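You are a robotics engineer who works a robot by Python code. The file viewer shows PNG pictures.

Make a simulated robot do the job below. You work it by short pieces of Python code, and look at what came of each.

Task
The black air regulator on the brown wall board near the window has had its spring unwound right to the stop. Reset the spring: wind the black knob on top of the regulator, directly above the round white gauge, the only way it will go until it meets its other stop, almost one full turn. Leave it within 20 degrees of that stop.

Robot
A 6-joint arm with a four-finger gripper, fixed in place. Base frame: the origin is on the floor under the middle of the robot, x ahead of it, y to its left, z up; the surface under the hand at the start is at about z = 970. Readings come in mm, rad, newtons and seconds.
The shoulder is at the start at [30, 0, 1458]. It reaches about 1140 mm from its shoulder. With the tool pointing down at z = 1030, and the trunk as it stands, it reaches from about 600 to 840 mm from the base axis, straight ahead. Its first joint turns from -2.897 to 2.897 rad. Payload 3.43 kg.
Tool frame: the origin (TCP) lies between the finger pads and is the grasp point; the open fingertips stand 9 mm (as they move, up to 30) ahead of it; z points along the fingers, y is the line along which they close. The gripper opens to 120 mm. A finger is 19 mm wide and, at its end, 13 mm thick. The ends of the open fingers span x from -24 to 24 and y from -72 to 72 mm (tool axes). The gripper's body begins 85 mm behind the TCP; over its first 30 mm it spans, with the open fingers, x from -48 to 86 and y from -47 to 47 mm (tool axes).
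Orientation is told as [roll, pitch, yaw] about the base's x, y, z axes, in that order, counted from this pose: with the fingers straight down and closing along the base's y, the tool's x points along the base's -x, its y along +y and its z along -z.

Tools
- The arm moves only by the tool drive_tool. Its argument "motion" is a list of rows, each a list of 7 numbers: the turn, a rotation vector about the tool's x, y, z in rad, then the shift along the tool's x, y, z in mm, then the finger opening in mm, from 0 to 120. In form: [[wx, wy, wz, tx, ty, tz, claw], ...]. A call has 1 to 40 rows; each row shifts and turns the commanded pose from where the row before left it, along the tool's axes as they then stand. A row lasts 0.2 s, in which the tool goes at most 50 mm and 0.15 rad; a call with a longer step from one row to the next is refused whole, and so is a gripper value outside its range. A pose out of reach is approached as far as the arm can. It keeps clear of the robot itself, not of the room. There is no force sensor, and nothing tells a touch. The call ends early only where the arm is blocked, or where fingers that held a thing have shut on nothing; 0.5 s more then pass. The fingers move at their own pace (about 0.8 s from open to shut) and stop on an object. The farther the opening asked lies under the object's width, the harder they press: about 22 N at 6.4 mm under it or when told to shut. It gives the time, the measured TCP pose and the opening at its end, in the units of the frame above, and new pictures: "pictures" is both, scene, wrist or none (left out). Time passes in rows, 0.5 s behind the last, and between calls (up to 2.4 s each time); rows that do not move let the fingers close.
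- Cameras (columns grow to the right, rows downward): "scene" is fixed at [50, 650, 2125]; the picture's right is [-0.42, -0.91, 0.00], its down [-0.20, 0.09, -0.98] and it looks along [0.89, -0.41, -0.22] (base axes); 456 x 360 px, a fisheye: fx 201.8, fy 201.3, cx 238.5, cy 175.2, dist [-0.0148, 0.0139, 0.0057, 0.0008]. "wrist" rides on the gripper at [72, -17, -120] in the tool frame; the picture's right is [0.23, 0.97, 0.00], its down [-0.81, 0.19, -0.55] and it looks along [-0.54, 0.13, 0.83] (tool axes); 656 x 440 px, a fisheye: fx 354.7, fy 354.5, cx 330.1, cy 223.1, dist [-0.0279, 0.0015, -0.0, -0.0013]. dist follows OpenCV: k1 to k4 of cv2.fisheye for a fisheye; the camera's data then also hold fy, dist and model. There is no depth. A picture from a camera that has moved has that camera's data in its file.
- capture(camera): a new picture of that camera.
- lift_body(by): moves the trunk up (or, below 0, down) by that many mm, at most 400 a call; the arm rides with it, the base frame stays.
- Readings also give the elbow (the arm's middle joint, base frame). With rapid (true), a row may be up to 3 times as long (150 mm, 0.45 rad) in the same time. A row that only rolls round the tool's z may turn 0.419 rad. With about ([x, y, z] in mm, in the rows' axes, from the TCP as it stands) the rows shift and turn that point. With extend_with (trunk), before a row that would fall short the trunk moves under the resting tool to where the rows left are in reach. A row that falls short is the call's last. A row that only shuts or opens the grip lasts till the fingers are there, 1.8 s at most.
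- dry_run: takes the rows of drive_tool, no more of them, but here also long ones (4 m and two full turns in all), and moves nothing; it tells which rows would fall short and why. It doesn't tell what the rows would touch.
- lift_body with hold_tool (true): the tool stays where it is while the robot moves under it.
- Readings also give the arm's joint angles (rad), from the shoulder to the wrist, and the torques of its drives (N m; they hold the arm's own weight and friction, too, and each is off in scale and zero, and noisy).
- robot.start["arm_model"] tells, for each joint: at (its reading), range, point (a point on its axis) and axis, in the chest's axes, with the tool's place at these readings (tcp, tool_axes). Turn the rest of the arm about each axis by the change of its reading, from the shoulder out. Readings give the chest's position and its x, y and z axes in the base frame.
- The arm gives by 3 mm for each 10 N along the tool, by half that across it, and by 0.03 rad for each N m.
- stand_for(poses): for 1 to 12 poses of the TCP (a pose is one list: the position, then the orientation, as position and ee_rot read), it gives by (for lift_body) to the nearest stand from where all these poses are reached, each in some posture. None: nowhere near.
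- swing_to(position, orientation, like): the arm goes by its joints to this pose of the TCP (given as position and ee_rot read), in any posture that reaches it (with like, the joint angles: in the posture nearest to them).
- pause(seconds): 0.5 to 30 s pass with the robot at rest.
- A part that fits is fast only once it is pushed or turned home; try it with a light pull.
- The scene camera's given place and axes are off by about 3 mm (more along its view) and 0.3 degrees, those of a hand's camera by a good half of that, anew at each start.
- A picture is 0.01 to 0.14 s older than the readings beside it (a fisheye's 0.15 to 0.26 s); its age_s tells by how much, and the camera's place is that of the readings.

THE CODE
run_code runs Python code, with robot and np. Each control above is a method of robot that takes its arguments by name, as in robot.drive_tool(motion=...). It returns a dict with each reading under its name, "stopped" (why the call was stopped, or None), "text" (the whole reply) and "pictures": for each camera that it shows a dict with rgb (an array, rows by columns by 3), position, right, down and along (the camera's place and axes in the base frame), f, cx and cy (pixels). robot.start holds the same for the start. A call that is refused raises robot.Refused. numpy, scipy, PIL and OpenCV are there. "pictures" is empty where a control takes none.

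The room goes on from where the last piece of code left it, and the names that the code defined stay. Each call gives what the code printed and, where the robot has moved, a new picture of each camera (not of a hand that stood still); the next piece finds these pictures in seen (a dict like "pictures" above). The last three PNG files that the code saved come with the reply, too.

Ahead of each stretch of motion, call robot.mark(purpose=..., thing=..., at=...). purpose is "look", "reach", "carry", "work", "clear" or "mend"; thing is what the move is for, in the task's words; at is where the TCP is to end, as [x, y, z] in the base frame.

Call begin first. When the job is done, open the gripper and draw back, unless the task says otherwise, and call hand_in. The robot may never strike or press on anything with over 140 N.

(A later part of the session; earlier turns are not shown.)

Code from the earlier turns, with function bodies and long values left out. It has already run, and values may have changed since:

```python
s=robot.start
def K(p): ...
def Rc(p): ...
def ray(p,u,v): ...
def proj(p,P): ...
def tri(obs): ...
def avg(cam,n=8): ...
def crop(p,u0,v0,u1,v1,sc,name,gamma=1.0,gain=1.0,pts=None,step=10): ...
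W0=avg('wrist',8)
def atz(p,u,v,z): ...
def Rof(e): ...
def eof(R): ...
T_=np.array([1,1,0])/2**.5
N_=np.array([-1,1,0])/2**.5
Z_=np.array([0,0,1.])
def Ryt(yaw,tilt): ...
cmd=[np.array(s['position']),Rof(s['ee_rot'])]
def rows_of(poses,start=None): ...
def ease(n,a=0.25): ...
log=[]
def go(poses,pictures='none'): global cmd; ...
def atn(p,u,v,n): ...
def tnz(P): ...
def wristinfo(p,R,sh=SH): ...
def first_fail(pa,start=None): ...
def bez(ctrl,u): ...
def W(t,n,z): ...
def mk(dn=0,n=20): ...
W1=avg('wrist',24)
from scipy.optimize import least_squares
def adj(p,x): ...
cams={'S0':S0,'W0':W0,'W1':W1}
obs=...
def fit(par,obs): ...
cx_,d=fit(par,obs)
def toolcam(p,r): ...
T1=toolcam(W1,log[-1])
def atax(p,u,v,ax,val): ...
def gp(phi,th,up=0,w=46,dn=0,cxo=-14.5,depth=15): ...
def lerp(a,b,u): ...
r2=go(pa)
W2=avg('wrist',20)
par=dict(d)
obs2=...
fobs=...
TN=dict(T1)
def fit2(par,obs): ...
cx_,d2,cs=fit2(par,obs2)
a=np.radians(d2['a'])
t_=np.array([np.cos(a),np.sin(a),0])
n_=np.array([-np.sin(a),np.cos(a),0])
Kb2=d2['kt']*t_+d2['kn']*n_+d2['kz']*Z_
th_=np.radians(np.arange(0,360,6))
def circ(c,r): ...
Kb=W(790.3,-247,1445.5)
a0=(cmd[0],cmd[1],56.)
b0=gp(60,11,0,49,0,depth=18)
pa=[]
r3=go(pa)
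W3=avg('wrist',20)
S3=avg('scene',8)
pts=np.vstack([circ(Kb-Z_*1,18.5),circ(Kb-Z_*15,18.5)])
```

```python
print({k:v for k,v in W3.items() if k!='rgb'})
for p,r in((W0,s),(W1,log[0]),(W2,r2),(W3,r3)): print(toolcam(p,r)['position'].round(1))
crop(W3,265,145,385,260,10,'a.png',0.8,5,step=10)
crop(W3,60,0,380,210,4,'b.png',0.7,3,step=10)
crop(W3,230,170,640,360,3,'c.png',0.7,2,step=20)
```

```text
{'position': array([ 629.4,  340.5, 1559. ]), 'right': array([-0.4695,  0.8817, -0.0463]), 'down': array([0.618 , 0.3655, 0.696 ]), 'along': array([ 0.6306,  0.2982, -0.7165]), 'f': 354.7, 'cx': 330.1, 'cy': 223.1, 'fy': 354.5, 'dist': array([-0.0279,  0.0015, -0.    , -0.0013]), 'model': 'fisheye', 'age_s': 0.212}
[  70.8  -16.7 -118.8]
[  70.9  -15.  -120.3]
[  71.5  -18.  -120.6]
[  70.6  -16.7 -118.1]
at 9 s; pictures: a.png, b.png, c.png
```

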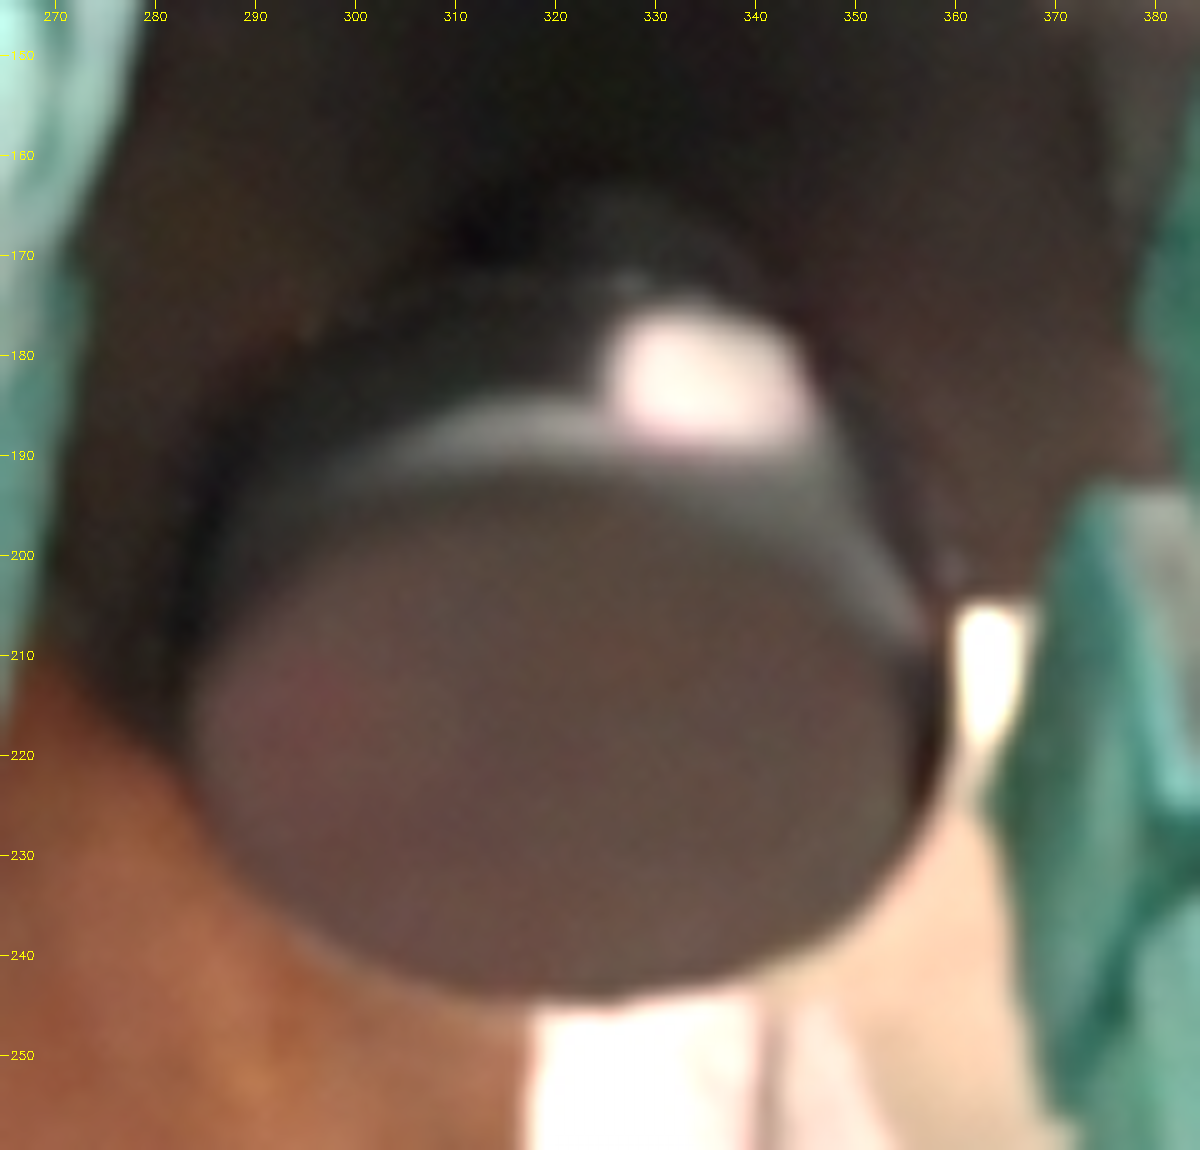

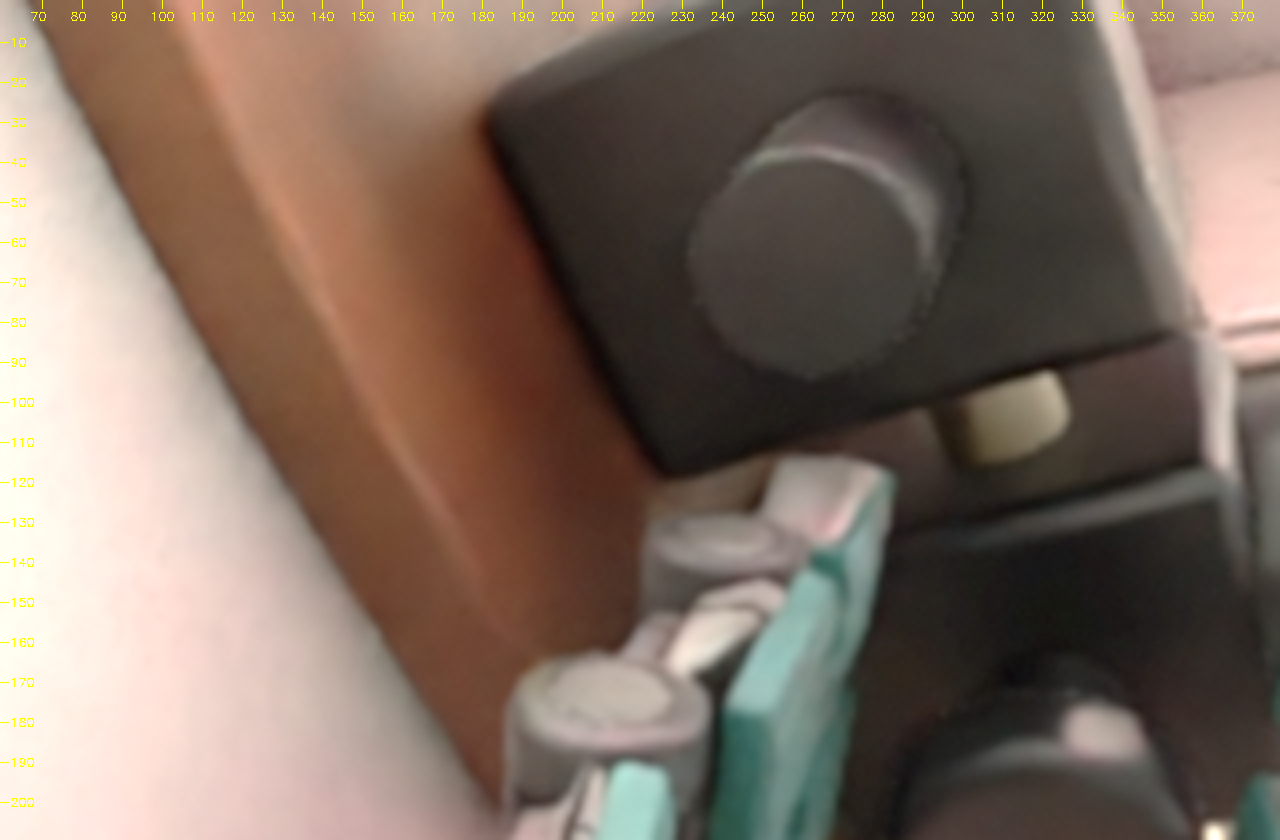

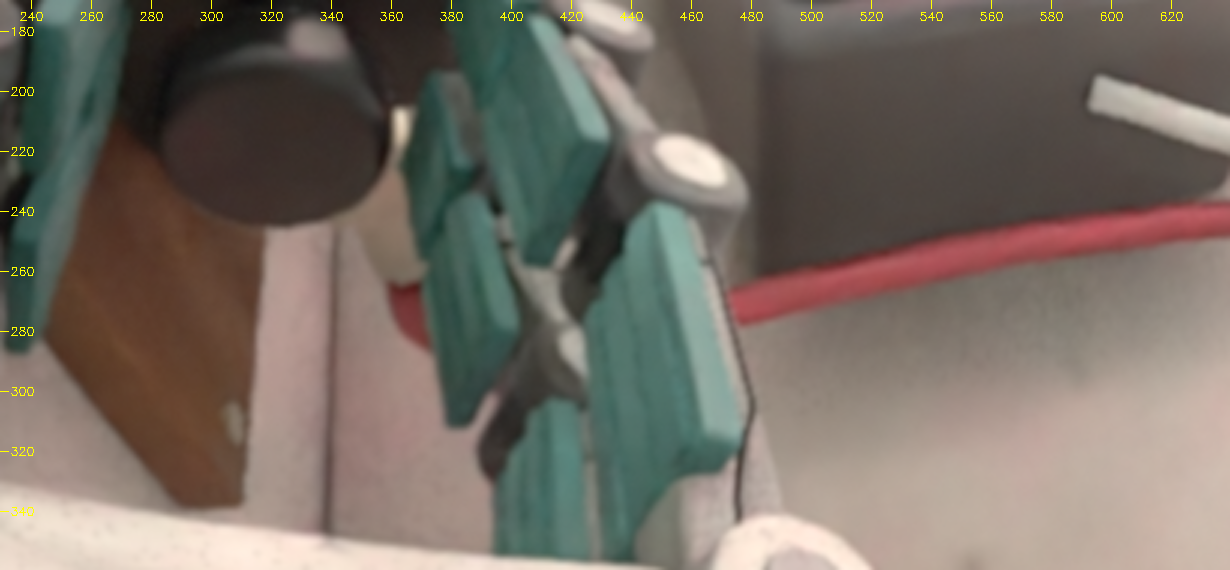

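```python
def fuse(p,r):
    q=dict(p); q['position']=(p['position']+np.array(r['position'])+Rof(r['ee_rot'])@np.array([71.5,-17,-119.7]))/2; return q
cams.update(W0=fuse(W0,s),W1=fuse(W1,log[0]),W2=fuse(W2,r2),W3=fuse(W3,r3))
TN['position']=np.array([71.5,-17,-119.7])
par=dict(d2)
for k in('b3t','f7','f8'): par.pop(k)
par.update(g1=680,g2=750,g3=830,g4=700,g5=750,kr=18.,b3t=690)
obs3=[o for o in obs2 if not(o[0][0]=='b1t' or o[0][1]=='b1n' or (o[0][2]=='kz' and o[1][0]=='W'))]+[(('tsL','nb','zs'),'W3',307.3,310.8),(('tL','nw','zt'),'W3',288.5,339),(('tL','nb','zt'),'W3',310.5,338.5),
(('g1','nw','zt'),'W3',73,16),(('g2','nw','zt'),'W3',172,183),(('g3','nw','zt'),'W3',248,288),(('g4','nb','zt'),'W3',116,30),(('g5','nb','zt'),'W3',165,122),
(('ut','kn','uz'),'W3',262,65),(('ct','cn','cz'),'W3',593.5,200.5),(('b2t','b2n','bz'),'W3',225,120.5),(('b3t','b2n','bz'),'W3',179.5,29),(('b3t','b2n','bz'),'W2',190.5,22)]
par.pop('b1t');par.pop('b1n')
rim={'W1':[(318.7,185),(323,195.5),(332,201.5),(343,203.7),(355,202),(364,196),(369,184)],
     'W2':[(272.5,176),(278,190),(290,199),(305,203),(320,200.7),(331,193.5),(337,185),(339.5,175)],
     'W3':[(282,216),(287.5,231),(299,240.5),(320,245),(338,242.3),(349.5,236.3),(357,227),(360,215)]}
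def fit3(par,obs):
    ks=list(par); wk=[k for k in cams if k[0]=='W']; m=12+6*len(wk)
    def cs_(x): return {k:(adj(v,x[:6]) if k[0]=='S' else adj(v,x[6:12]+x[12+6*wk.index(k):18+6*wk.index(k)])) for k,v in cams.items()}
    def res(x):
        d=dict(zip(ks,x[m:])); t=T_;n=N_
        cs=cs_(x); tc=adj(TN,x[6:12])
        o=[(proj(cs[c],d[k[0]]*t+d[k[1]]*n+d[k[2]]*Z_)[0]-[u,v])/(0.5 if c[0]=='S' else 0.8) for k,c,u,v in obs]
        o+=[(proj(tc,[sx*d['xo'],y,d[z]])[0]-[u,v])/1.5 for sx,y,z,u,v in fobs]
        kc=W(d['kt'],d['kn'],d['kz']-1.2)
        e=[(np.linalg.norm(atz(cs[c],u,v,kc[2])-kc)-d['kr'])/0.35 for c in rim for u,v in rim[c]]
        return np.r_[np.ravel(o),x[:3]/.3,x[3:6]/3,x[6:9]/.18,x[9:12]/1.8,x[12:m]/np.tile([.1,.1,.1,.7,.7,.7],len(wk)),(d['z0']-9)/.7,(d['xo']-23.3)/.7,(d['a']-45)/.1,e]
    so=least_squares(res,np.r_[np.zeros(m),[par[k] for k in ks]],loss='soft_l1')
    sd=np.sqrt(np.diag(np.linalg.pinv(so.jac.T@so.jac)))
    print('cam',so.x[:m].round(2).reshape(-1,6)); print({k:(round(float(v),1),round(float(e),1)) for k,v,e in zip(ks,so.x[m:],sd[m:])}); print(so.fun.round(1))
    return so.x[:m],dict(zip(ks,so.x[m:])),cs_(so.x)
cx_,d3,cs=fit3(par,obs3)
Kb3=W(d3['kt'],d3['kn'],d3['kz']); print(Kb3)
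def intool(P,cam):
    tc=adj(TN,cx_[6:12]); return tc['position']+Rc(tc)@(Rc(cam).T@(P-cam['position']))
print('top in tool',intool(Kb3,cs['W3']),'cap mid',intool(Kb3-7*Z_,cs['W3']),'planned',cmd[1].T@(Kb-7*Z_-cmd[0]))
print('in commanded coordinates',tnz(cmd[0]+cmd[1]@intool(Kb3,cs['W3'])))
pts=np.vstack([circ(Kb3-Z_*1.2,d3['kr']),circ(Kb3-Z_*13,d3['kr']),circ(Kb3-Z_*30,11)])
crop(W3,265,145,385,260,10,'a.png',0.8,5,step=10,pts=proj(cs['W3'],pts))
```

```text
cam [[-0.39  0.34  0.03  1.74  1.11 -1.29]
 [-0.03  0.12  0.14  1.68  1.85 -0.32]
 [ 0.02  0.05  0.04  0.08 -0.01 -0.04]
 [ 0.01  0.09 -0.04  1.24 -0.04  0.32]
 [ 0.   -0.02  0.03  0.13 -0.91  0.14]
 [-0.03 -0.06  0.05 -1.3   0.6  -1.05]]
{'a': (45.0, 0.1), 'nw': (-302.3, 1.3), 'nb': (-287.4, 1.2), 'zt': (1449.0, 1.8), 'tR': (602.7, 1.2), 'tL': (893.5, 2.2), 'zs': (1433.0, 1.9), 'tsR': (616.4, 1.2), 'tsL': (881.8, 2.3), 'tw': (536.1, 1.9), 'zsill': (956.1, 8.4), 'kt': (790.0, 1.5), 'kn': (-246.0, 1.0), 'kz': (1446.2, 1.9), 'gn': (-197.5, 1.2), 'gz': (1388.6, 2.8), 'ct': (922.3, 2.3), 'cn': (-20.8, 1.5), 'cz': (1343.6, 2.8), 'lt': (567.9, 3.1), 'ln': (-266.7, 2.3), 'lz': (1088.4, 5.7), 'zb': (1282.7, 3.4), 'e1': (1291.4, 3.5), 'e2': (1376.9, 2.7), 'e3': (1138.8, 4.9), 'e4': (1289.9, 3.7), 'ht': (625.6, 1.3), 'hz': (1384.9, 2.6), 'f1': (664.8, 1.0), 'f2': (754.4, 1.2), 'f3': (836.3, 2.0), 'f4': (686.4, 1.0), 'f5': (741.0, 1.2), 'f6': (829.7, 2.0), 'ut': (717.2, 1.0), 'uz': (1435.5, 2.1), 'bz': (1408.0, 4.0), 'b2t': (745.1, 1.6), 'b2n': (-284.6, 2.2), 'z0': (9.1, 0.7), 'z1': (18.5, 1.4), 'z2': (28.4, 1.6), 'z1b': (-8.7, 1.3), 'z2b': (0.0, 1.7), 'xo': (22.4, 0.3), 'g1': (661.7, 1.1), 'g2': (748.9, 1.2), 'g3': (828.4, 1.9), 'g4': (677.9, 1.0), 'g5': (721.0, 1.0), 'kr': (18.1, 0.3), 'b3t': (691.6, 1.0)}
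[ 0.5  0.5  0.1  0.1 -0.6 -0.8  1.3 -0.1  0.1  1.9  0.1  0.9 -0.1  0.9
 -0.4  0.1 -0.7  1.  -0.1  0.4 -0.8  0.5 -0.4 -0.2  3.8 -0.6  0.4  0.8
 -0.4 -0.6  0.4 -0.2 -0.8  0.3  0.4 -1.7  0.3  0.   0.   0.  -0.3  0.1
 -0.2  0.5  0.2  0.8 -0.2 -0.3  0.  -0.2  2.  -0.4  0.2  0.1 -0.6  0.5
 -0.5  0.  -0.1  0.5  0.5 -0.2  0.1 -0.1 -1.1  0.6  0.4 -0.2  0.8 -0.4
  3.6 -0.8 -0.1 -0.1  0.9  0.1  0.1 -0.8 -0.2 -0.1  0.2  0.8 -1.7 -0.7
  2.1  0.7 -0.7 -0.7  1.5 -0.4 -1.1  0.6 -0.3  0.2 -0.3  0.2  0.2 -0.1
 -0.4 -0.1  0.2 -0.2  0.  -0.2  0.4 -0.4 -0.2  0.4 -0.3 -0.2 -1.   0.
 -0.2  0.1 -1.3 -0.1  1.2 -0.7 -0.4 -0.2  0.3 -1.2  1.5  0.   0.2  0.4
  0.6  1.6  0.1 -0.6  0.   0.  -1.1  0.5 -1.6  0.1  2.   1.4 -1.3  1.1
  0.1  0.6  0.4 -0.4 -0.2  0.7  0.8  0.9  1.  -0.2  0.2  0.5  0.4  0.1
 -0.  -0.1  0.1  0.9 -0.4  1.8 -0.1  0.5  0.  -0.2  0.3  0.2 -1.3  0.2
 -0.3 -0.6  0.5 -1.9  0.9 -1.5  0.1 -1.2  0.  -0.2  0.5  0.6  0.3  0.5
 -0.4  0.8 -0.6  0.1  0.1  0.6 -0.1 -1.1 -0.3  2.1 -1.8 -0.2  1.3 -0.2
 -0.9 -0.7 -0.8  0.8]
[ 732.57661265  384.71490193 1446.19546249]
top in tool [-16.28946547   1.07587127  14.13715483] cap mid [-14.95686195   1.10056191  21.0085806 ] planned [-1.48816180e+01 -1.22686274e-15  1.90367456e+01]
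in commanded coordinates [ 791.2 -246.3 1443.6]
at 9 s; pictures: a.png
```

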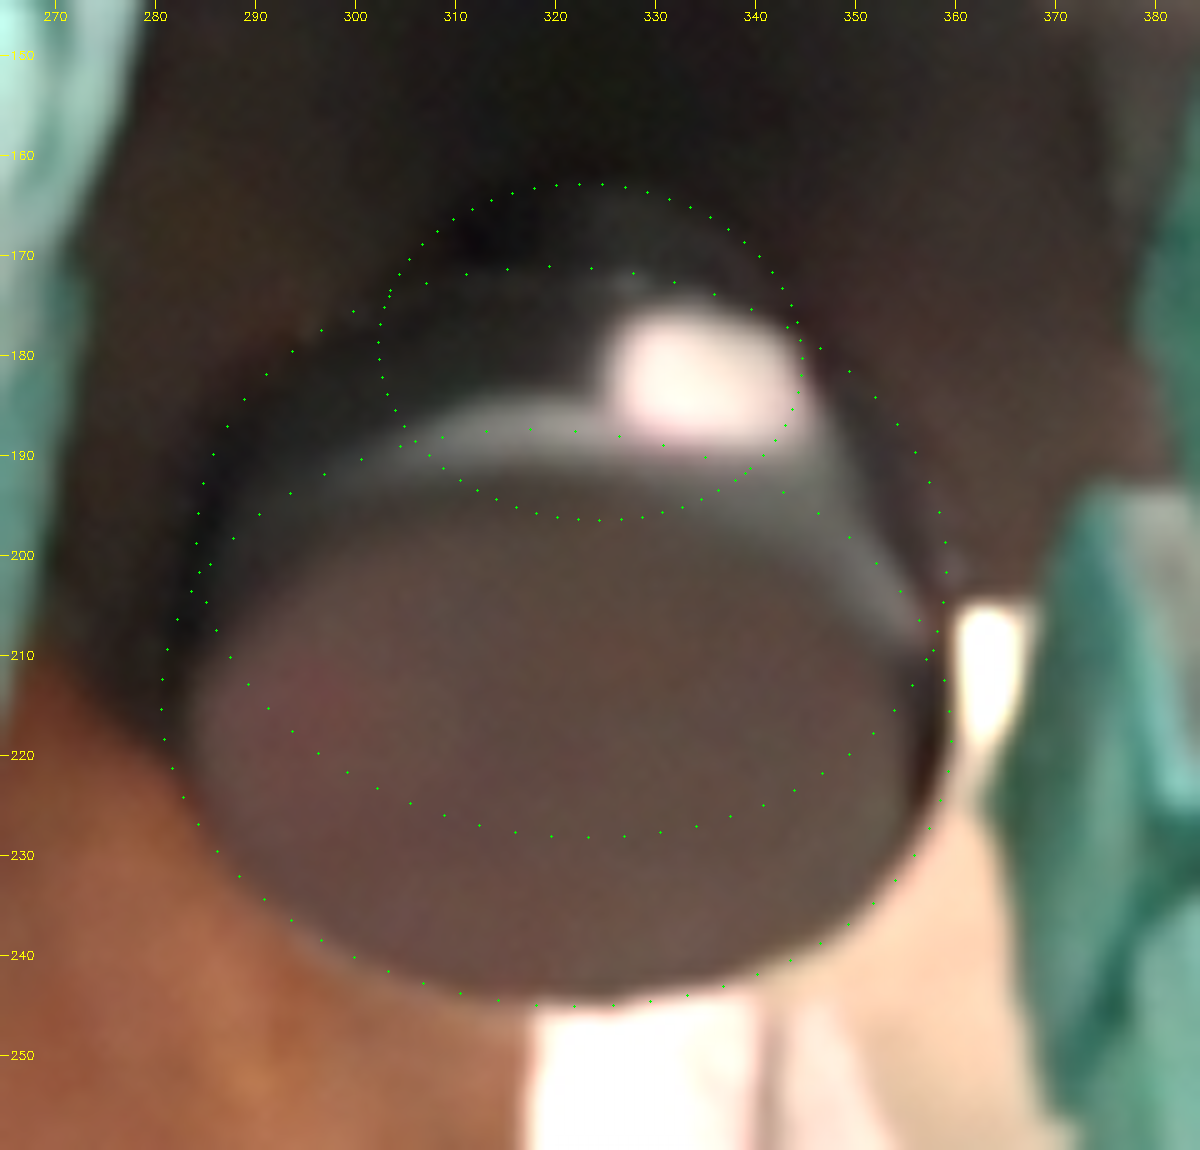

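```python
Kb=W(791.0,-246.3,1443.6)
def g(phi,w): return gp(phi,11,0,w,0,depth=18)
b0=g(60,28)
robot.mark(purpose='reach',thing='black knob on top of the regulator',at=[float(x) for x in b0[0]])
r4=go([g(60,40),g(60,28)])
W4=avg('wrist',20)
crop(W4,240,100,430,280,6,'a.png',0.8,4,step=10)
```

```text
t: 9.5
position: [714.1, 380.3, 1453.8]
ee_rot: [0.002, -0.194, 0.261]
width: 37.2
joint angles: [-0.522, 0.663, 0.0, 1.805, -0.049, 1.379, 0.265]
joint torques: [0.23, -34.13, 0.18, -15.82, 0.16, -0.31, -0.19]
elbow: [251.8, 128.4, 1783.4]
joints allow a turn about the tool's z of: [2.618, -3.142]
trunk travel left (down, up): [-445.0, 95.0]
chest position: [4.7, 2.9, 1456.5]
chest axes: [[1.0, -0.0001, -0.0036], [0.0, 1.0, -0.0023], [0.0036, 0.0023, 1.0]]
err [-1.8 -0.1  1.4] [ 0.14 -0.08 -0.02]
at 10 s; pictures: scene, wrist, a.png
```

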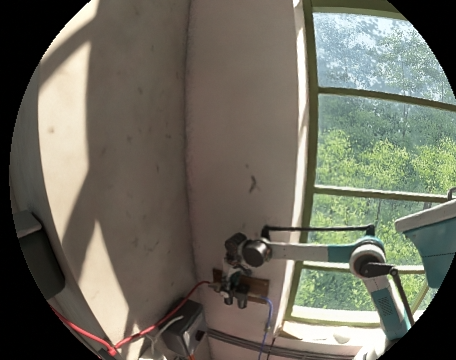

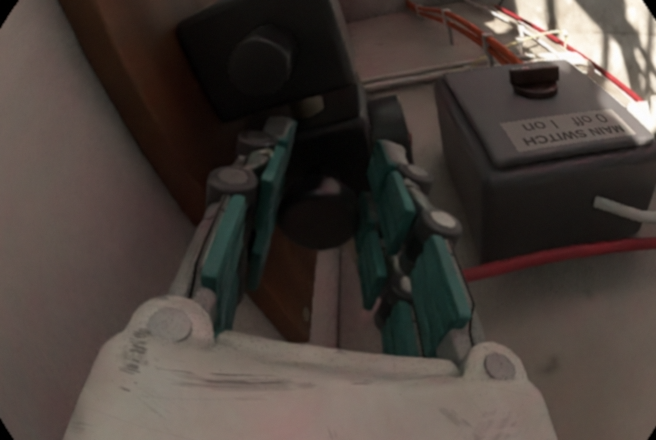

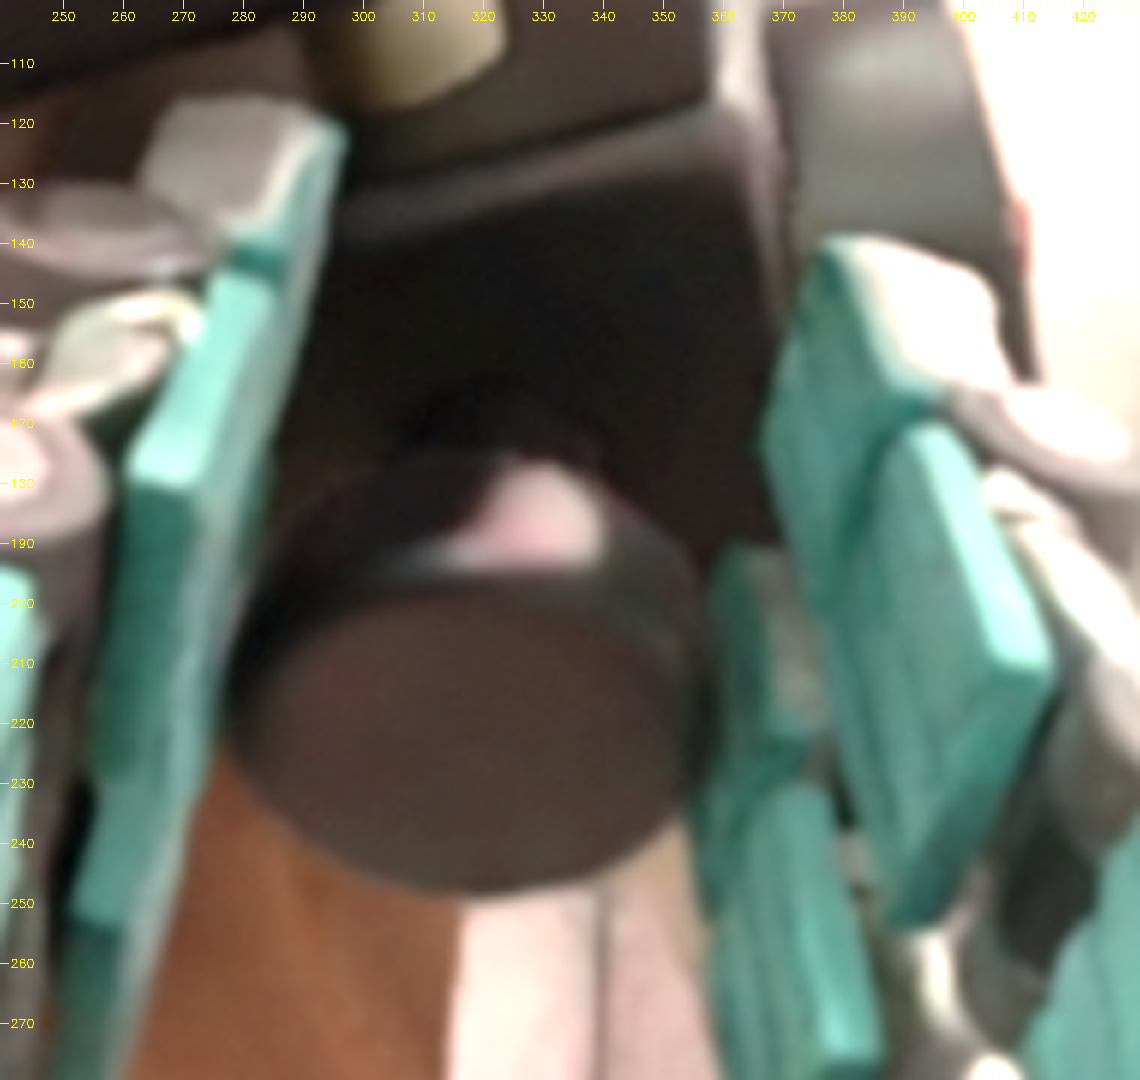

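```python
robot.mark(purpose='work',thing='black knob on top of the regulator',at=[float(x) for x in g(50,28)[0]])
r5=go([g(57,28),g(53,28),g(50,28)])
W5=avg('wrist',20)
crop(W5,240,100,430,280,6,'a.png',0.8,4,step=10)
print(robot.capture(camera='wrist').keys())
```

```text
t: 10.6
position: [714.5, 382.3, 1454.2]
ee_rot: [0.001, -0.191, 0.088]
width: 37.2
joint angles: [-0.536, 0.677, 0.0, 1.796, -0.082, 1.395, 0.456]
joint torques: [0.12, -34.52, -0.02, -16.13, 0.34, -1.07, -0.26]
elbow: [254.7, 133.1, 1782.9]
joints allow a turn about the tool's z of: [2.443, -3.316]
trunk travel left (down, up): [-445.0, 95.0]
chest position: [4.4, 2.9, 1456.5]
chest axes: [[1.0, -0.0001, -0.0034], [0.0001, 1.0, -0.0023], [0.0034, 0.0023, 1.0]]
err [-0.8 -1.3  1.8] [0.05 0.06 0.05]
dict_keys(['stopped', 'text', 'taken', 'pictures'])
at 11 s; pictures: scene, wrist, a.png
```

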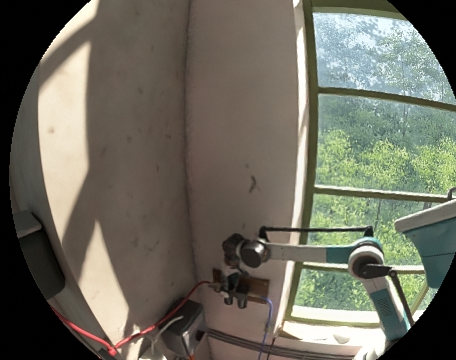

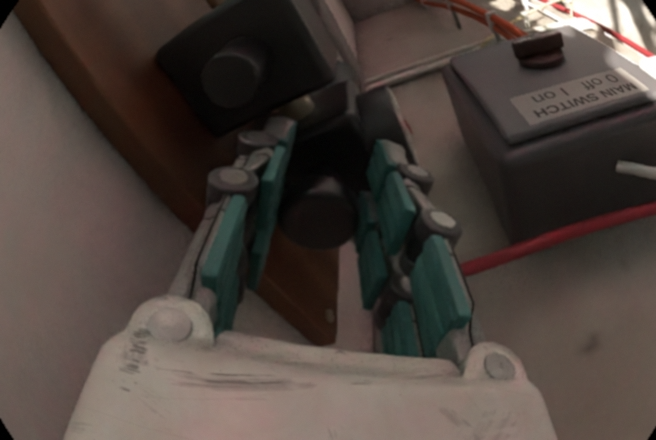

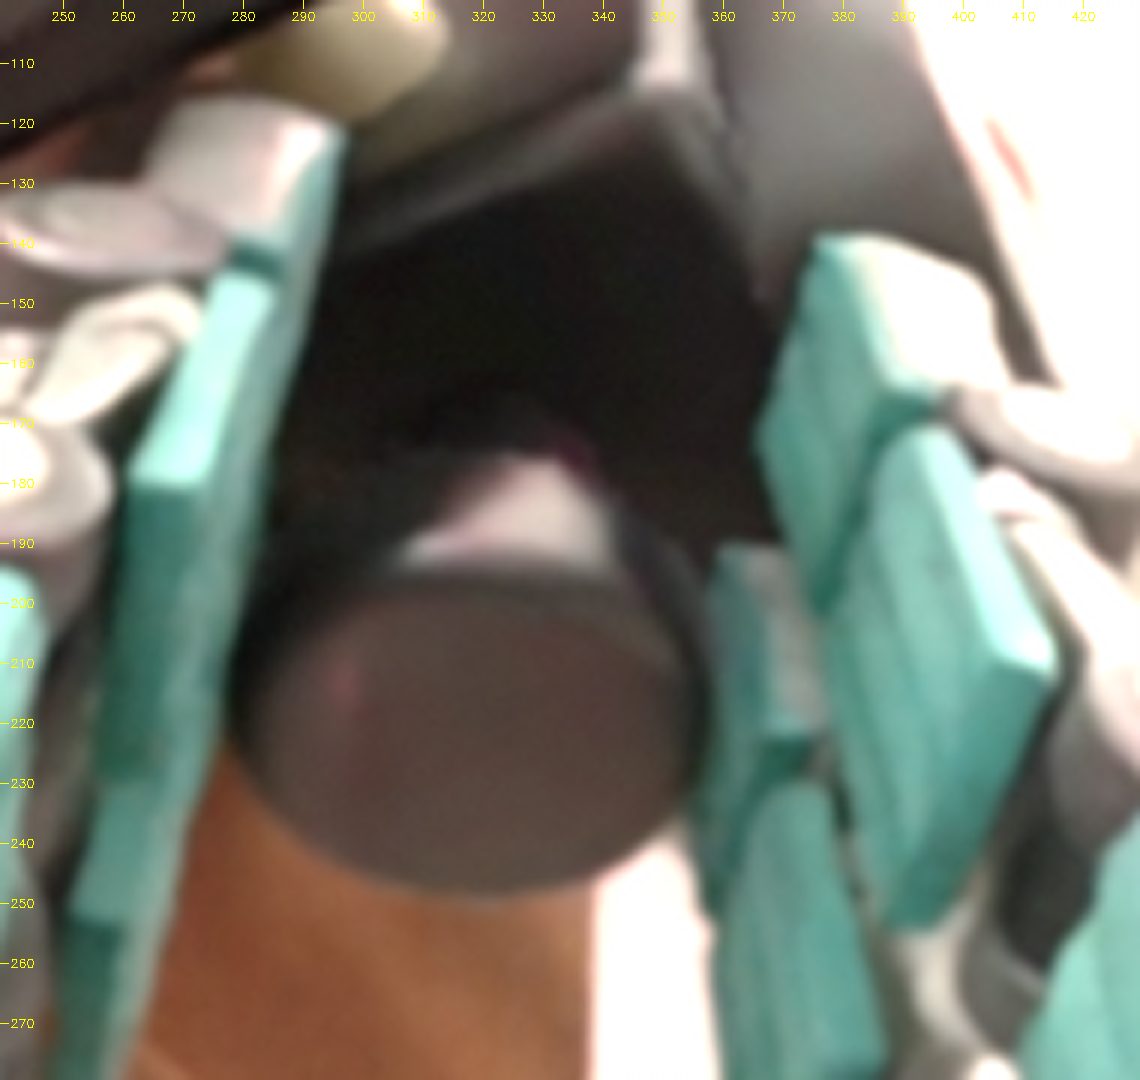

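```python
def arc(p0,p1,w,n,a=0.2): return [g(p0+(p1-p0)*u,w) for u in ease(n,a)]
print(first_fail(arc(50,-63,28,20)))
robot.mark(purpose='work',thing='black knob on top of the regulator',at=[float(x) for x in g(-10,28)[0]])
r6=go(arc(50,-10,28,10))
W6=avg('wrist',20)
crop(W6,230,40,430,280,5,'a.png',0.8,3,step=10)
```

```text
(None, 'every row is in reach')
t: 12.8
position: [720.9, 397.7, 1454.2]
ee_rot: [-0.001, -0.191, -0.961]
width: 37.2
joint angles: [-0.581, 0.831, 0.0, 1.681, -0.192, 1.564, 1.543]
joint torques: [-0.7, -34.7, -0.29, -17.24, -0.07, -1.4, -0.16]
elbow: [286.7, 169.2, 1740.4]
joints allow a turn about the tool's z of: [1.396, -4.538]
trunk travel left (down, up): [-445.0, 95.0]
chest position: [4.0, 2.5, 1456.5]
chest axes: [[1.0, 0.0, -0.0031], [0.0, 1.0, -0.002], [0.0031, 0.002, 1.0]]
err [-2.1 -2.4  1.8] [ 0.01  0.08 -0.07]
at 14 s; pictures: scene, wrist, a.png
```

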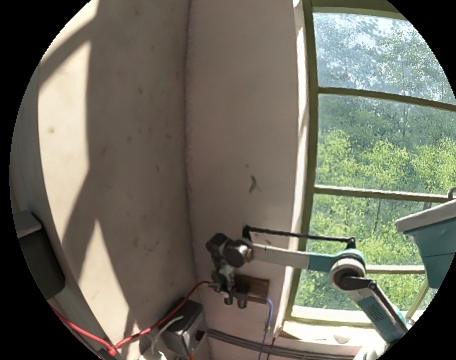

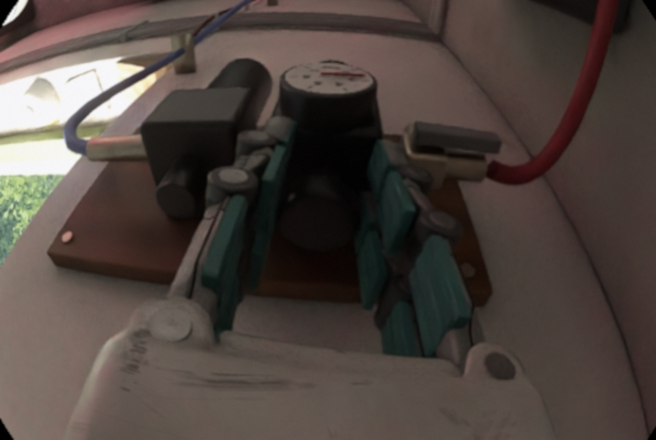

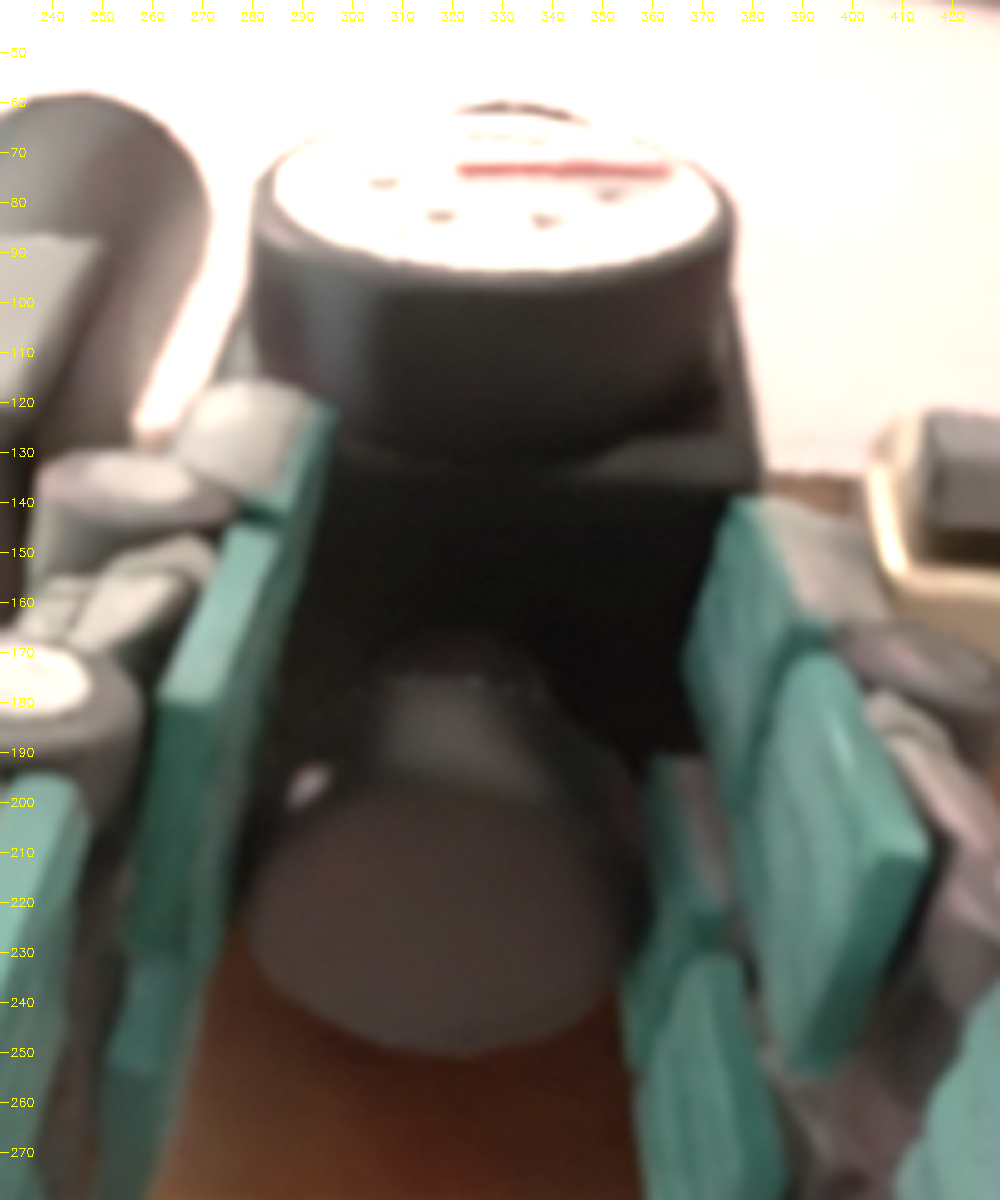

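```python
robot.mark(purpose='work',thing='black knob on top of the regulator',at=[float(x) for x in g(-62,28)[0]])
r7=go(arc(-10,-62,28,9))
W7=avg('wrist',20); S7=avg('scene',8)
crop(W7,200,80,520,340,4,'a.png',0.8,3,step=10)
crop(S7,165,200,285,320,9,'c.png',0.7,1.3,step=10)
```

```text
t: 16.2
position: [734.8, 400.3, 1452.8]
ee_rot: [-0.004, -0.195, -1.874]
width: 37.2
joint angles: [-0.553, 1.04, 0.0, 1.501, -0.127, 1.717, 2.419]
joint torques: [-2.74, -38.39, 0.36, -15.5, 0.01, -2.64, -0.05]
elbow: [335.2, 188.4, 1668.0]
joints allow a turn about the tool's z of: [0.524, -5.411]
trunk travel left (down, up): [-445.0, 95.0]
chest position: [3.2, 2.0, 1456.6]
chest axes: [[1.0, 0.0, -0.0027], [0.0, 1.0, -0.0014], [0.0027, 0.0014, 1.0]]
err [-4.  -2.3  0.4] [-0.1   0.27 -0.42]
at 18 s; pictures: scene, wrist, a.png, c.png
```

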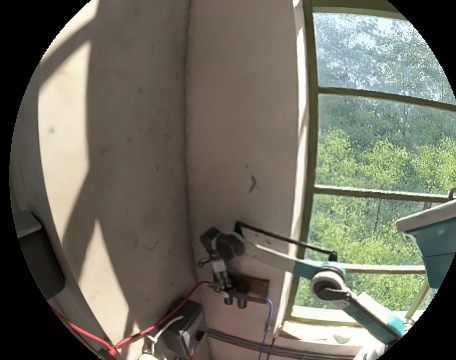

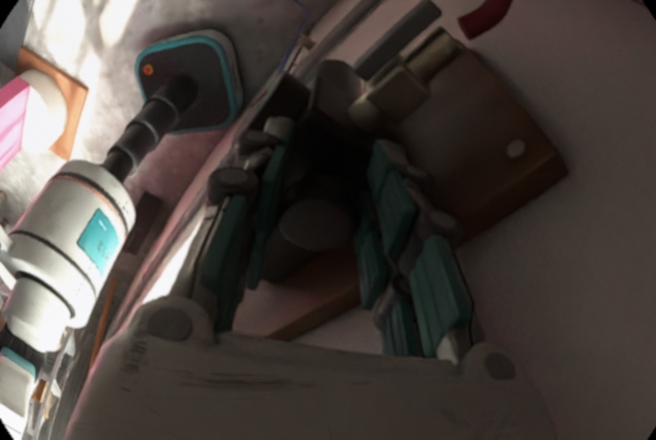

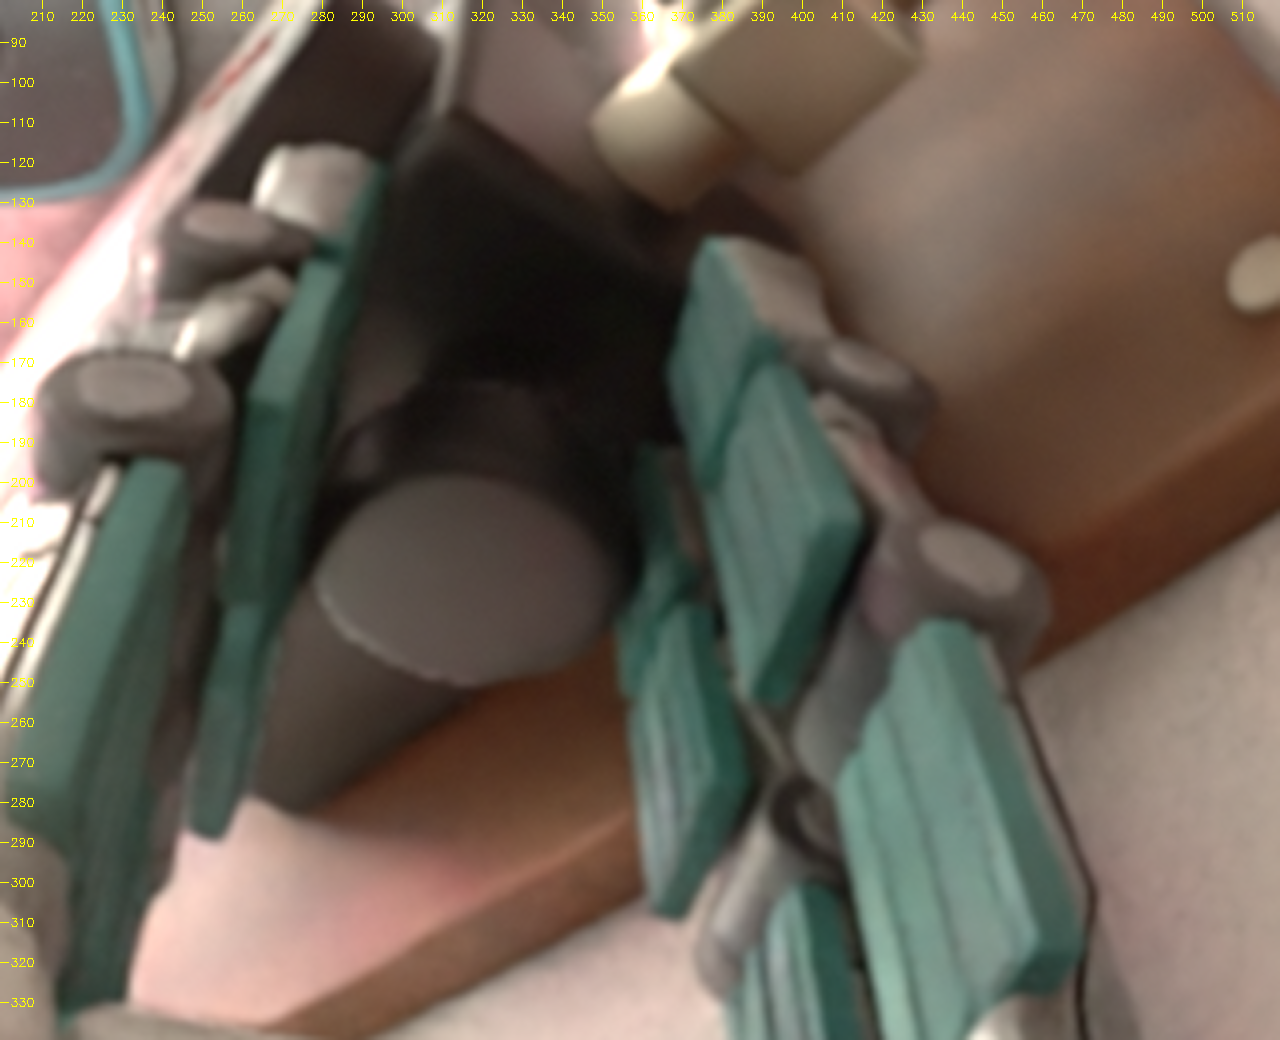

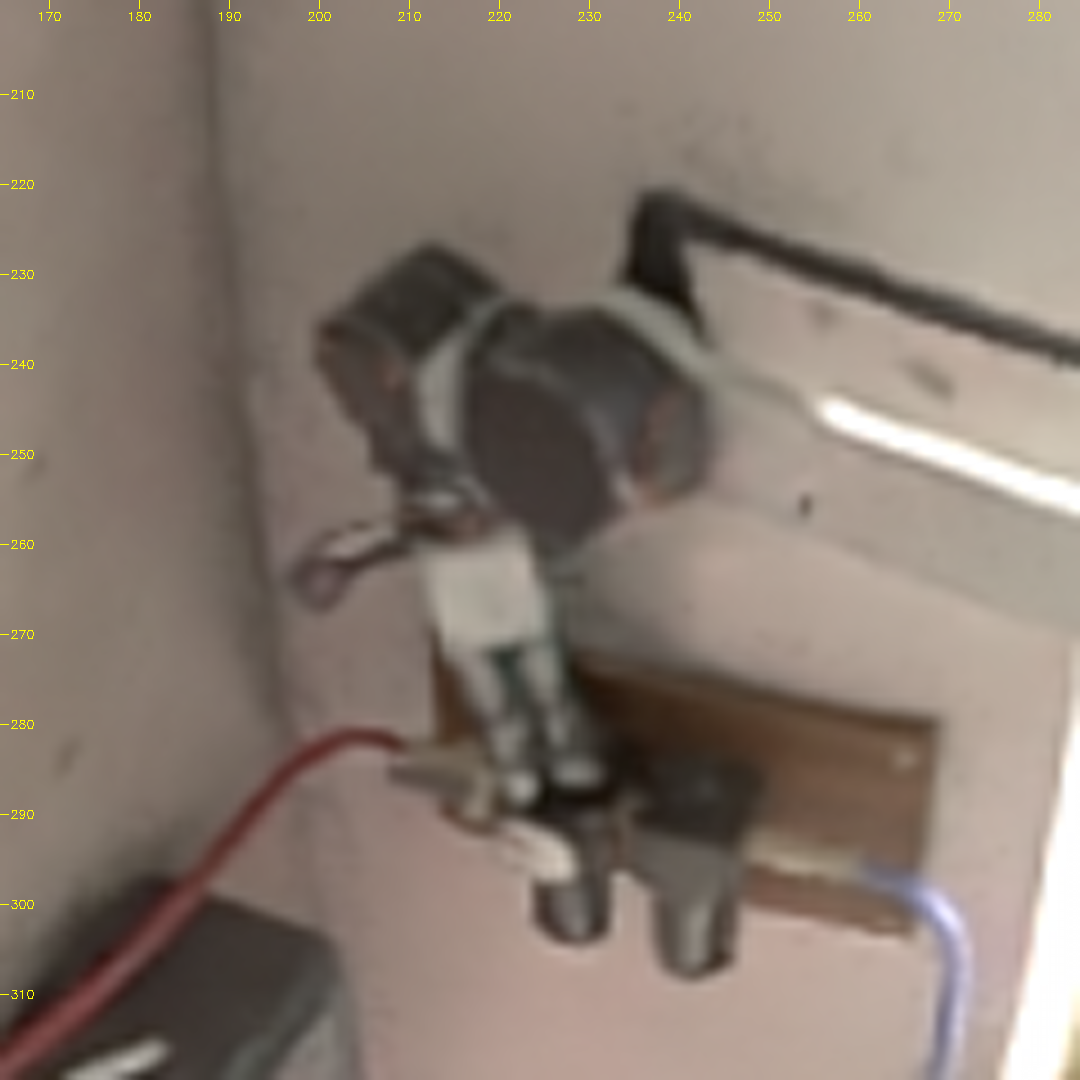

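```python
def regrip(p0,p1,dK=np.zeros(3)):
    global Kb
    pa=[(cmd[0],cmd[1],48.)]
    K0=Kb.copy()
    for u in ease(17,0.12):
        Kb=K0+dK*min(1,u*8); pa.append(g(p0+(p1-p0)*u,48.))
    pa+= [g(p1,48.),g(p1,28.)]
    ff=first_fail(pa); assert ff[0] is None,ff
    robot.mark(purpose='reach',thing='black knob on top of the regulator',at=[float(x) for x in pa[-1][0]])
    return go(pa,'wrist')
r8=regrip(-62,62,np.array([-1.8,-0.5,0]))
crop(r8['pictures']['wrist'],200,80,520,340,3,'a.png',0.8,3,step=10)
if r8['stopped'] is None and 34<r8['width']<39 and abs(r8['joint torques'][4])<2.5 and abs(r8['joint torques'][5])<2.5:
    robot.mark(purpose='work',thing='black knob on top of the regulator',at=[float(x) for x in g(-62,28)[0]])
    r9=go(arc(62,-62,28,18,0.15))
```

```text
t: 22.8
position: [713.5, 378.4, 1455.5]
ee_rot: [-0.001, -0.194, 0.297]
width: 37.2
joint angles: [-0.52, 0.661, 0.0, 1.805, -0.045, 1.379, 0.227]
joint torques: [-0.98, -33.27, -0.09, -16.03, -0.43, -0.08, 0.03]
elbow: [251.9, 129.3, 1784.6]
joints allow a turn about the tool's z of: [2.793, -3.142]
trunk travel left (down, up): [-445.0, 95.0]
chest position: [5.8, 4.0, 1457.0]
chest axes: [[1.0, 0.0, -0.0035], [0.0, 1.0, -0.0023], [0.0035, 0.0023, 1.0]]
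err [-0.7 -0.9  3.1] [-0.02 -0.13  0.01]
t: 26.7
position: [735.0, 400.8, 1455.1]
ee_rot: [-0.002, -0.195, -1.871]
width: 37.2
joint angles: [-0.555, 1.028, 0.0, 1.504, -0.127, 1.714, 2.416]
joint torques: [-1.76, -39.95, 0.06, -17.1, -0.04, -1.16, -0.15]
elbow: [329.6, 188.1, 1670.2]
joints allow a turn about the tool's z of: [0.524, -5.411]
trunk travel left (down, up): [-445.0, 95.0]
chest position: [4.9, 1.9, 1458.5]
chest axes: [[1.0, 0.0, -0.0036], [0.0, 1.0, -0.0019], [0.0036, 0.0019, 1.0]]
err [-2.  -1.3  2.7] [-0.13  0.16 -0.22]
at 27 s; pictures: scene, wrist, a.png
```

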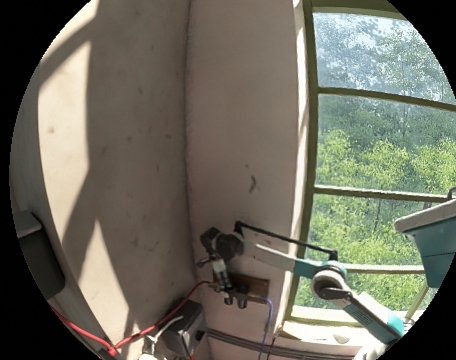

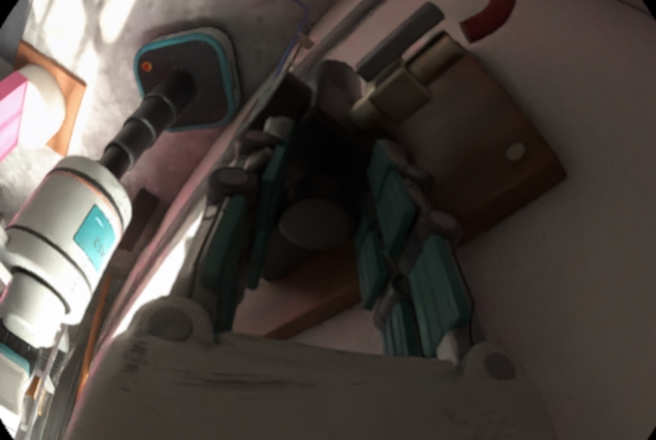

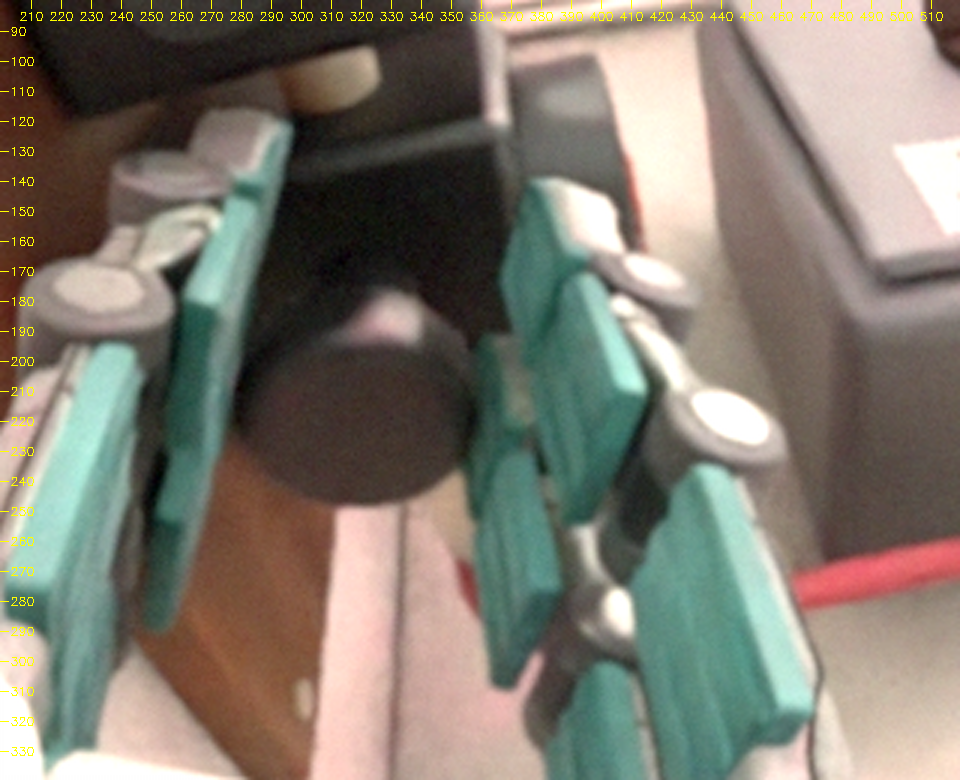

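```python
W9=avg('wrist',12)
r10=regrip(-62,62)
if r10['stopped'] is None and 34<r10['width']<39 and abs(r10['joint torques'][4])<2.5 and abs(r10['joint torques'][5])<2.5:
    robot.mark(purpose='work',thing='black knob on top of the regulator',at=[float(x) for x in g(2,28)[0]])
    r11=go(arc(62,2,28,10,0.2))
    W11=avg('wrist',12)
    crop(W11,260,30,420,140,7,'a.png',0.8,1.5,step=10)
    crop(W6,260,30,420,140,7,'b.png',0.8,1.5,step=10)
    q=dict(W7); q['rgb']=np.hstack([W7['rgb'][50:170,210:330],W9['rgb'][50:170,210:330]]); crop(q,0,0,240,120,5,'c.png',0.8,1.8)
```

```text
t: 33.1
position: [714.5, 379.2, 1453.9]
ee_rot: [-0.005, -0.193, 0.297]
width: 37.6
joint angles: [-0.522, 0.665, 0.0, 1.799, -0.049, 1.381, 0.229]
joint torques: [-1.38, -33.69, 0.5, -16.31, 0.59, -0.51, -0.23]
elbow: [254.5, 125.3, 1783.9]
joints allow a turn about the tool's z of: [2.793, -3.142]
trunk travel left (down, up): [-445.0, 95.0]
chest position: [4.8, 2.1, 1458.5]
chest axes: [[1.0, -0.0002, -0.0036], [0.0001, 1.0, -0.002], [0.0036, 0.002, 1.0]]
err [ 0.3 -0.1  1.5] [-0.25 -0.14 -0.04]
t: 35.4
position: [717.8, 395.3, 1455.8]
ee_rot: [-0.003, -0.198, -0.745]
width: 37.6
joint angles: [-0.581, 0.785, 0.0, 1.714, -0.194, 1.52, 1.332]
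joint torques: [-2.67, -35.55, 0.01, -16.47, 0.38, -0.71, -0.2]
elbow: [273.3, 161.3, 1751.3]
joints allow a turn about the tool's z of: [1.571, -4.189]
trunk travel left (down, up): [-445.0, 95.0]
chest position: [4.9, 1.8, 1458.5]
chest axes: [[1.0, 0.0, -0.0036], [0.0, 1.0, -0.0019], [0.0036, 0.0019, 1.0]]
err [-0.5 -1.8  3.4] [-0.36 -0.14  0.28]
at 36 s; pictures: scene, wrist, a.png, b.png, c.png
```

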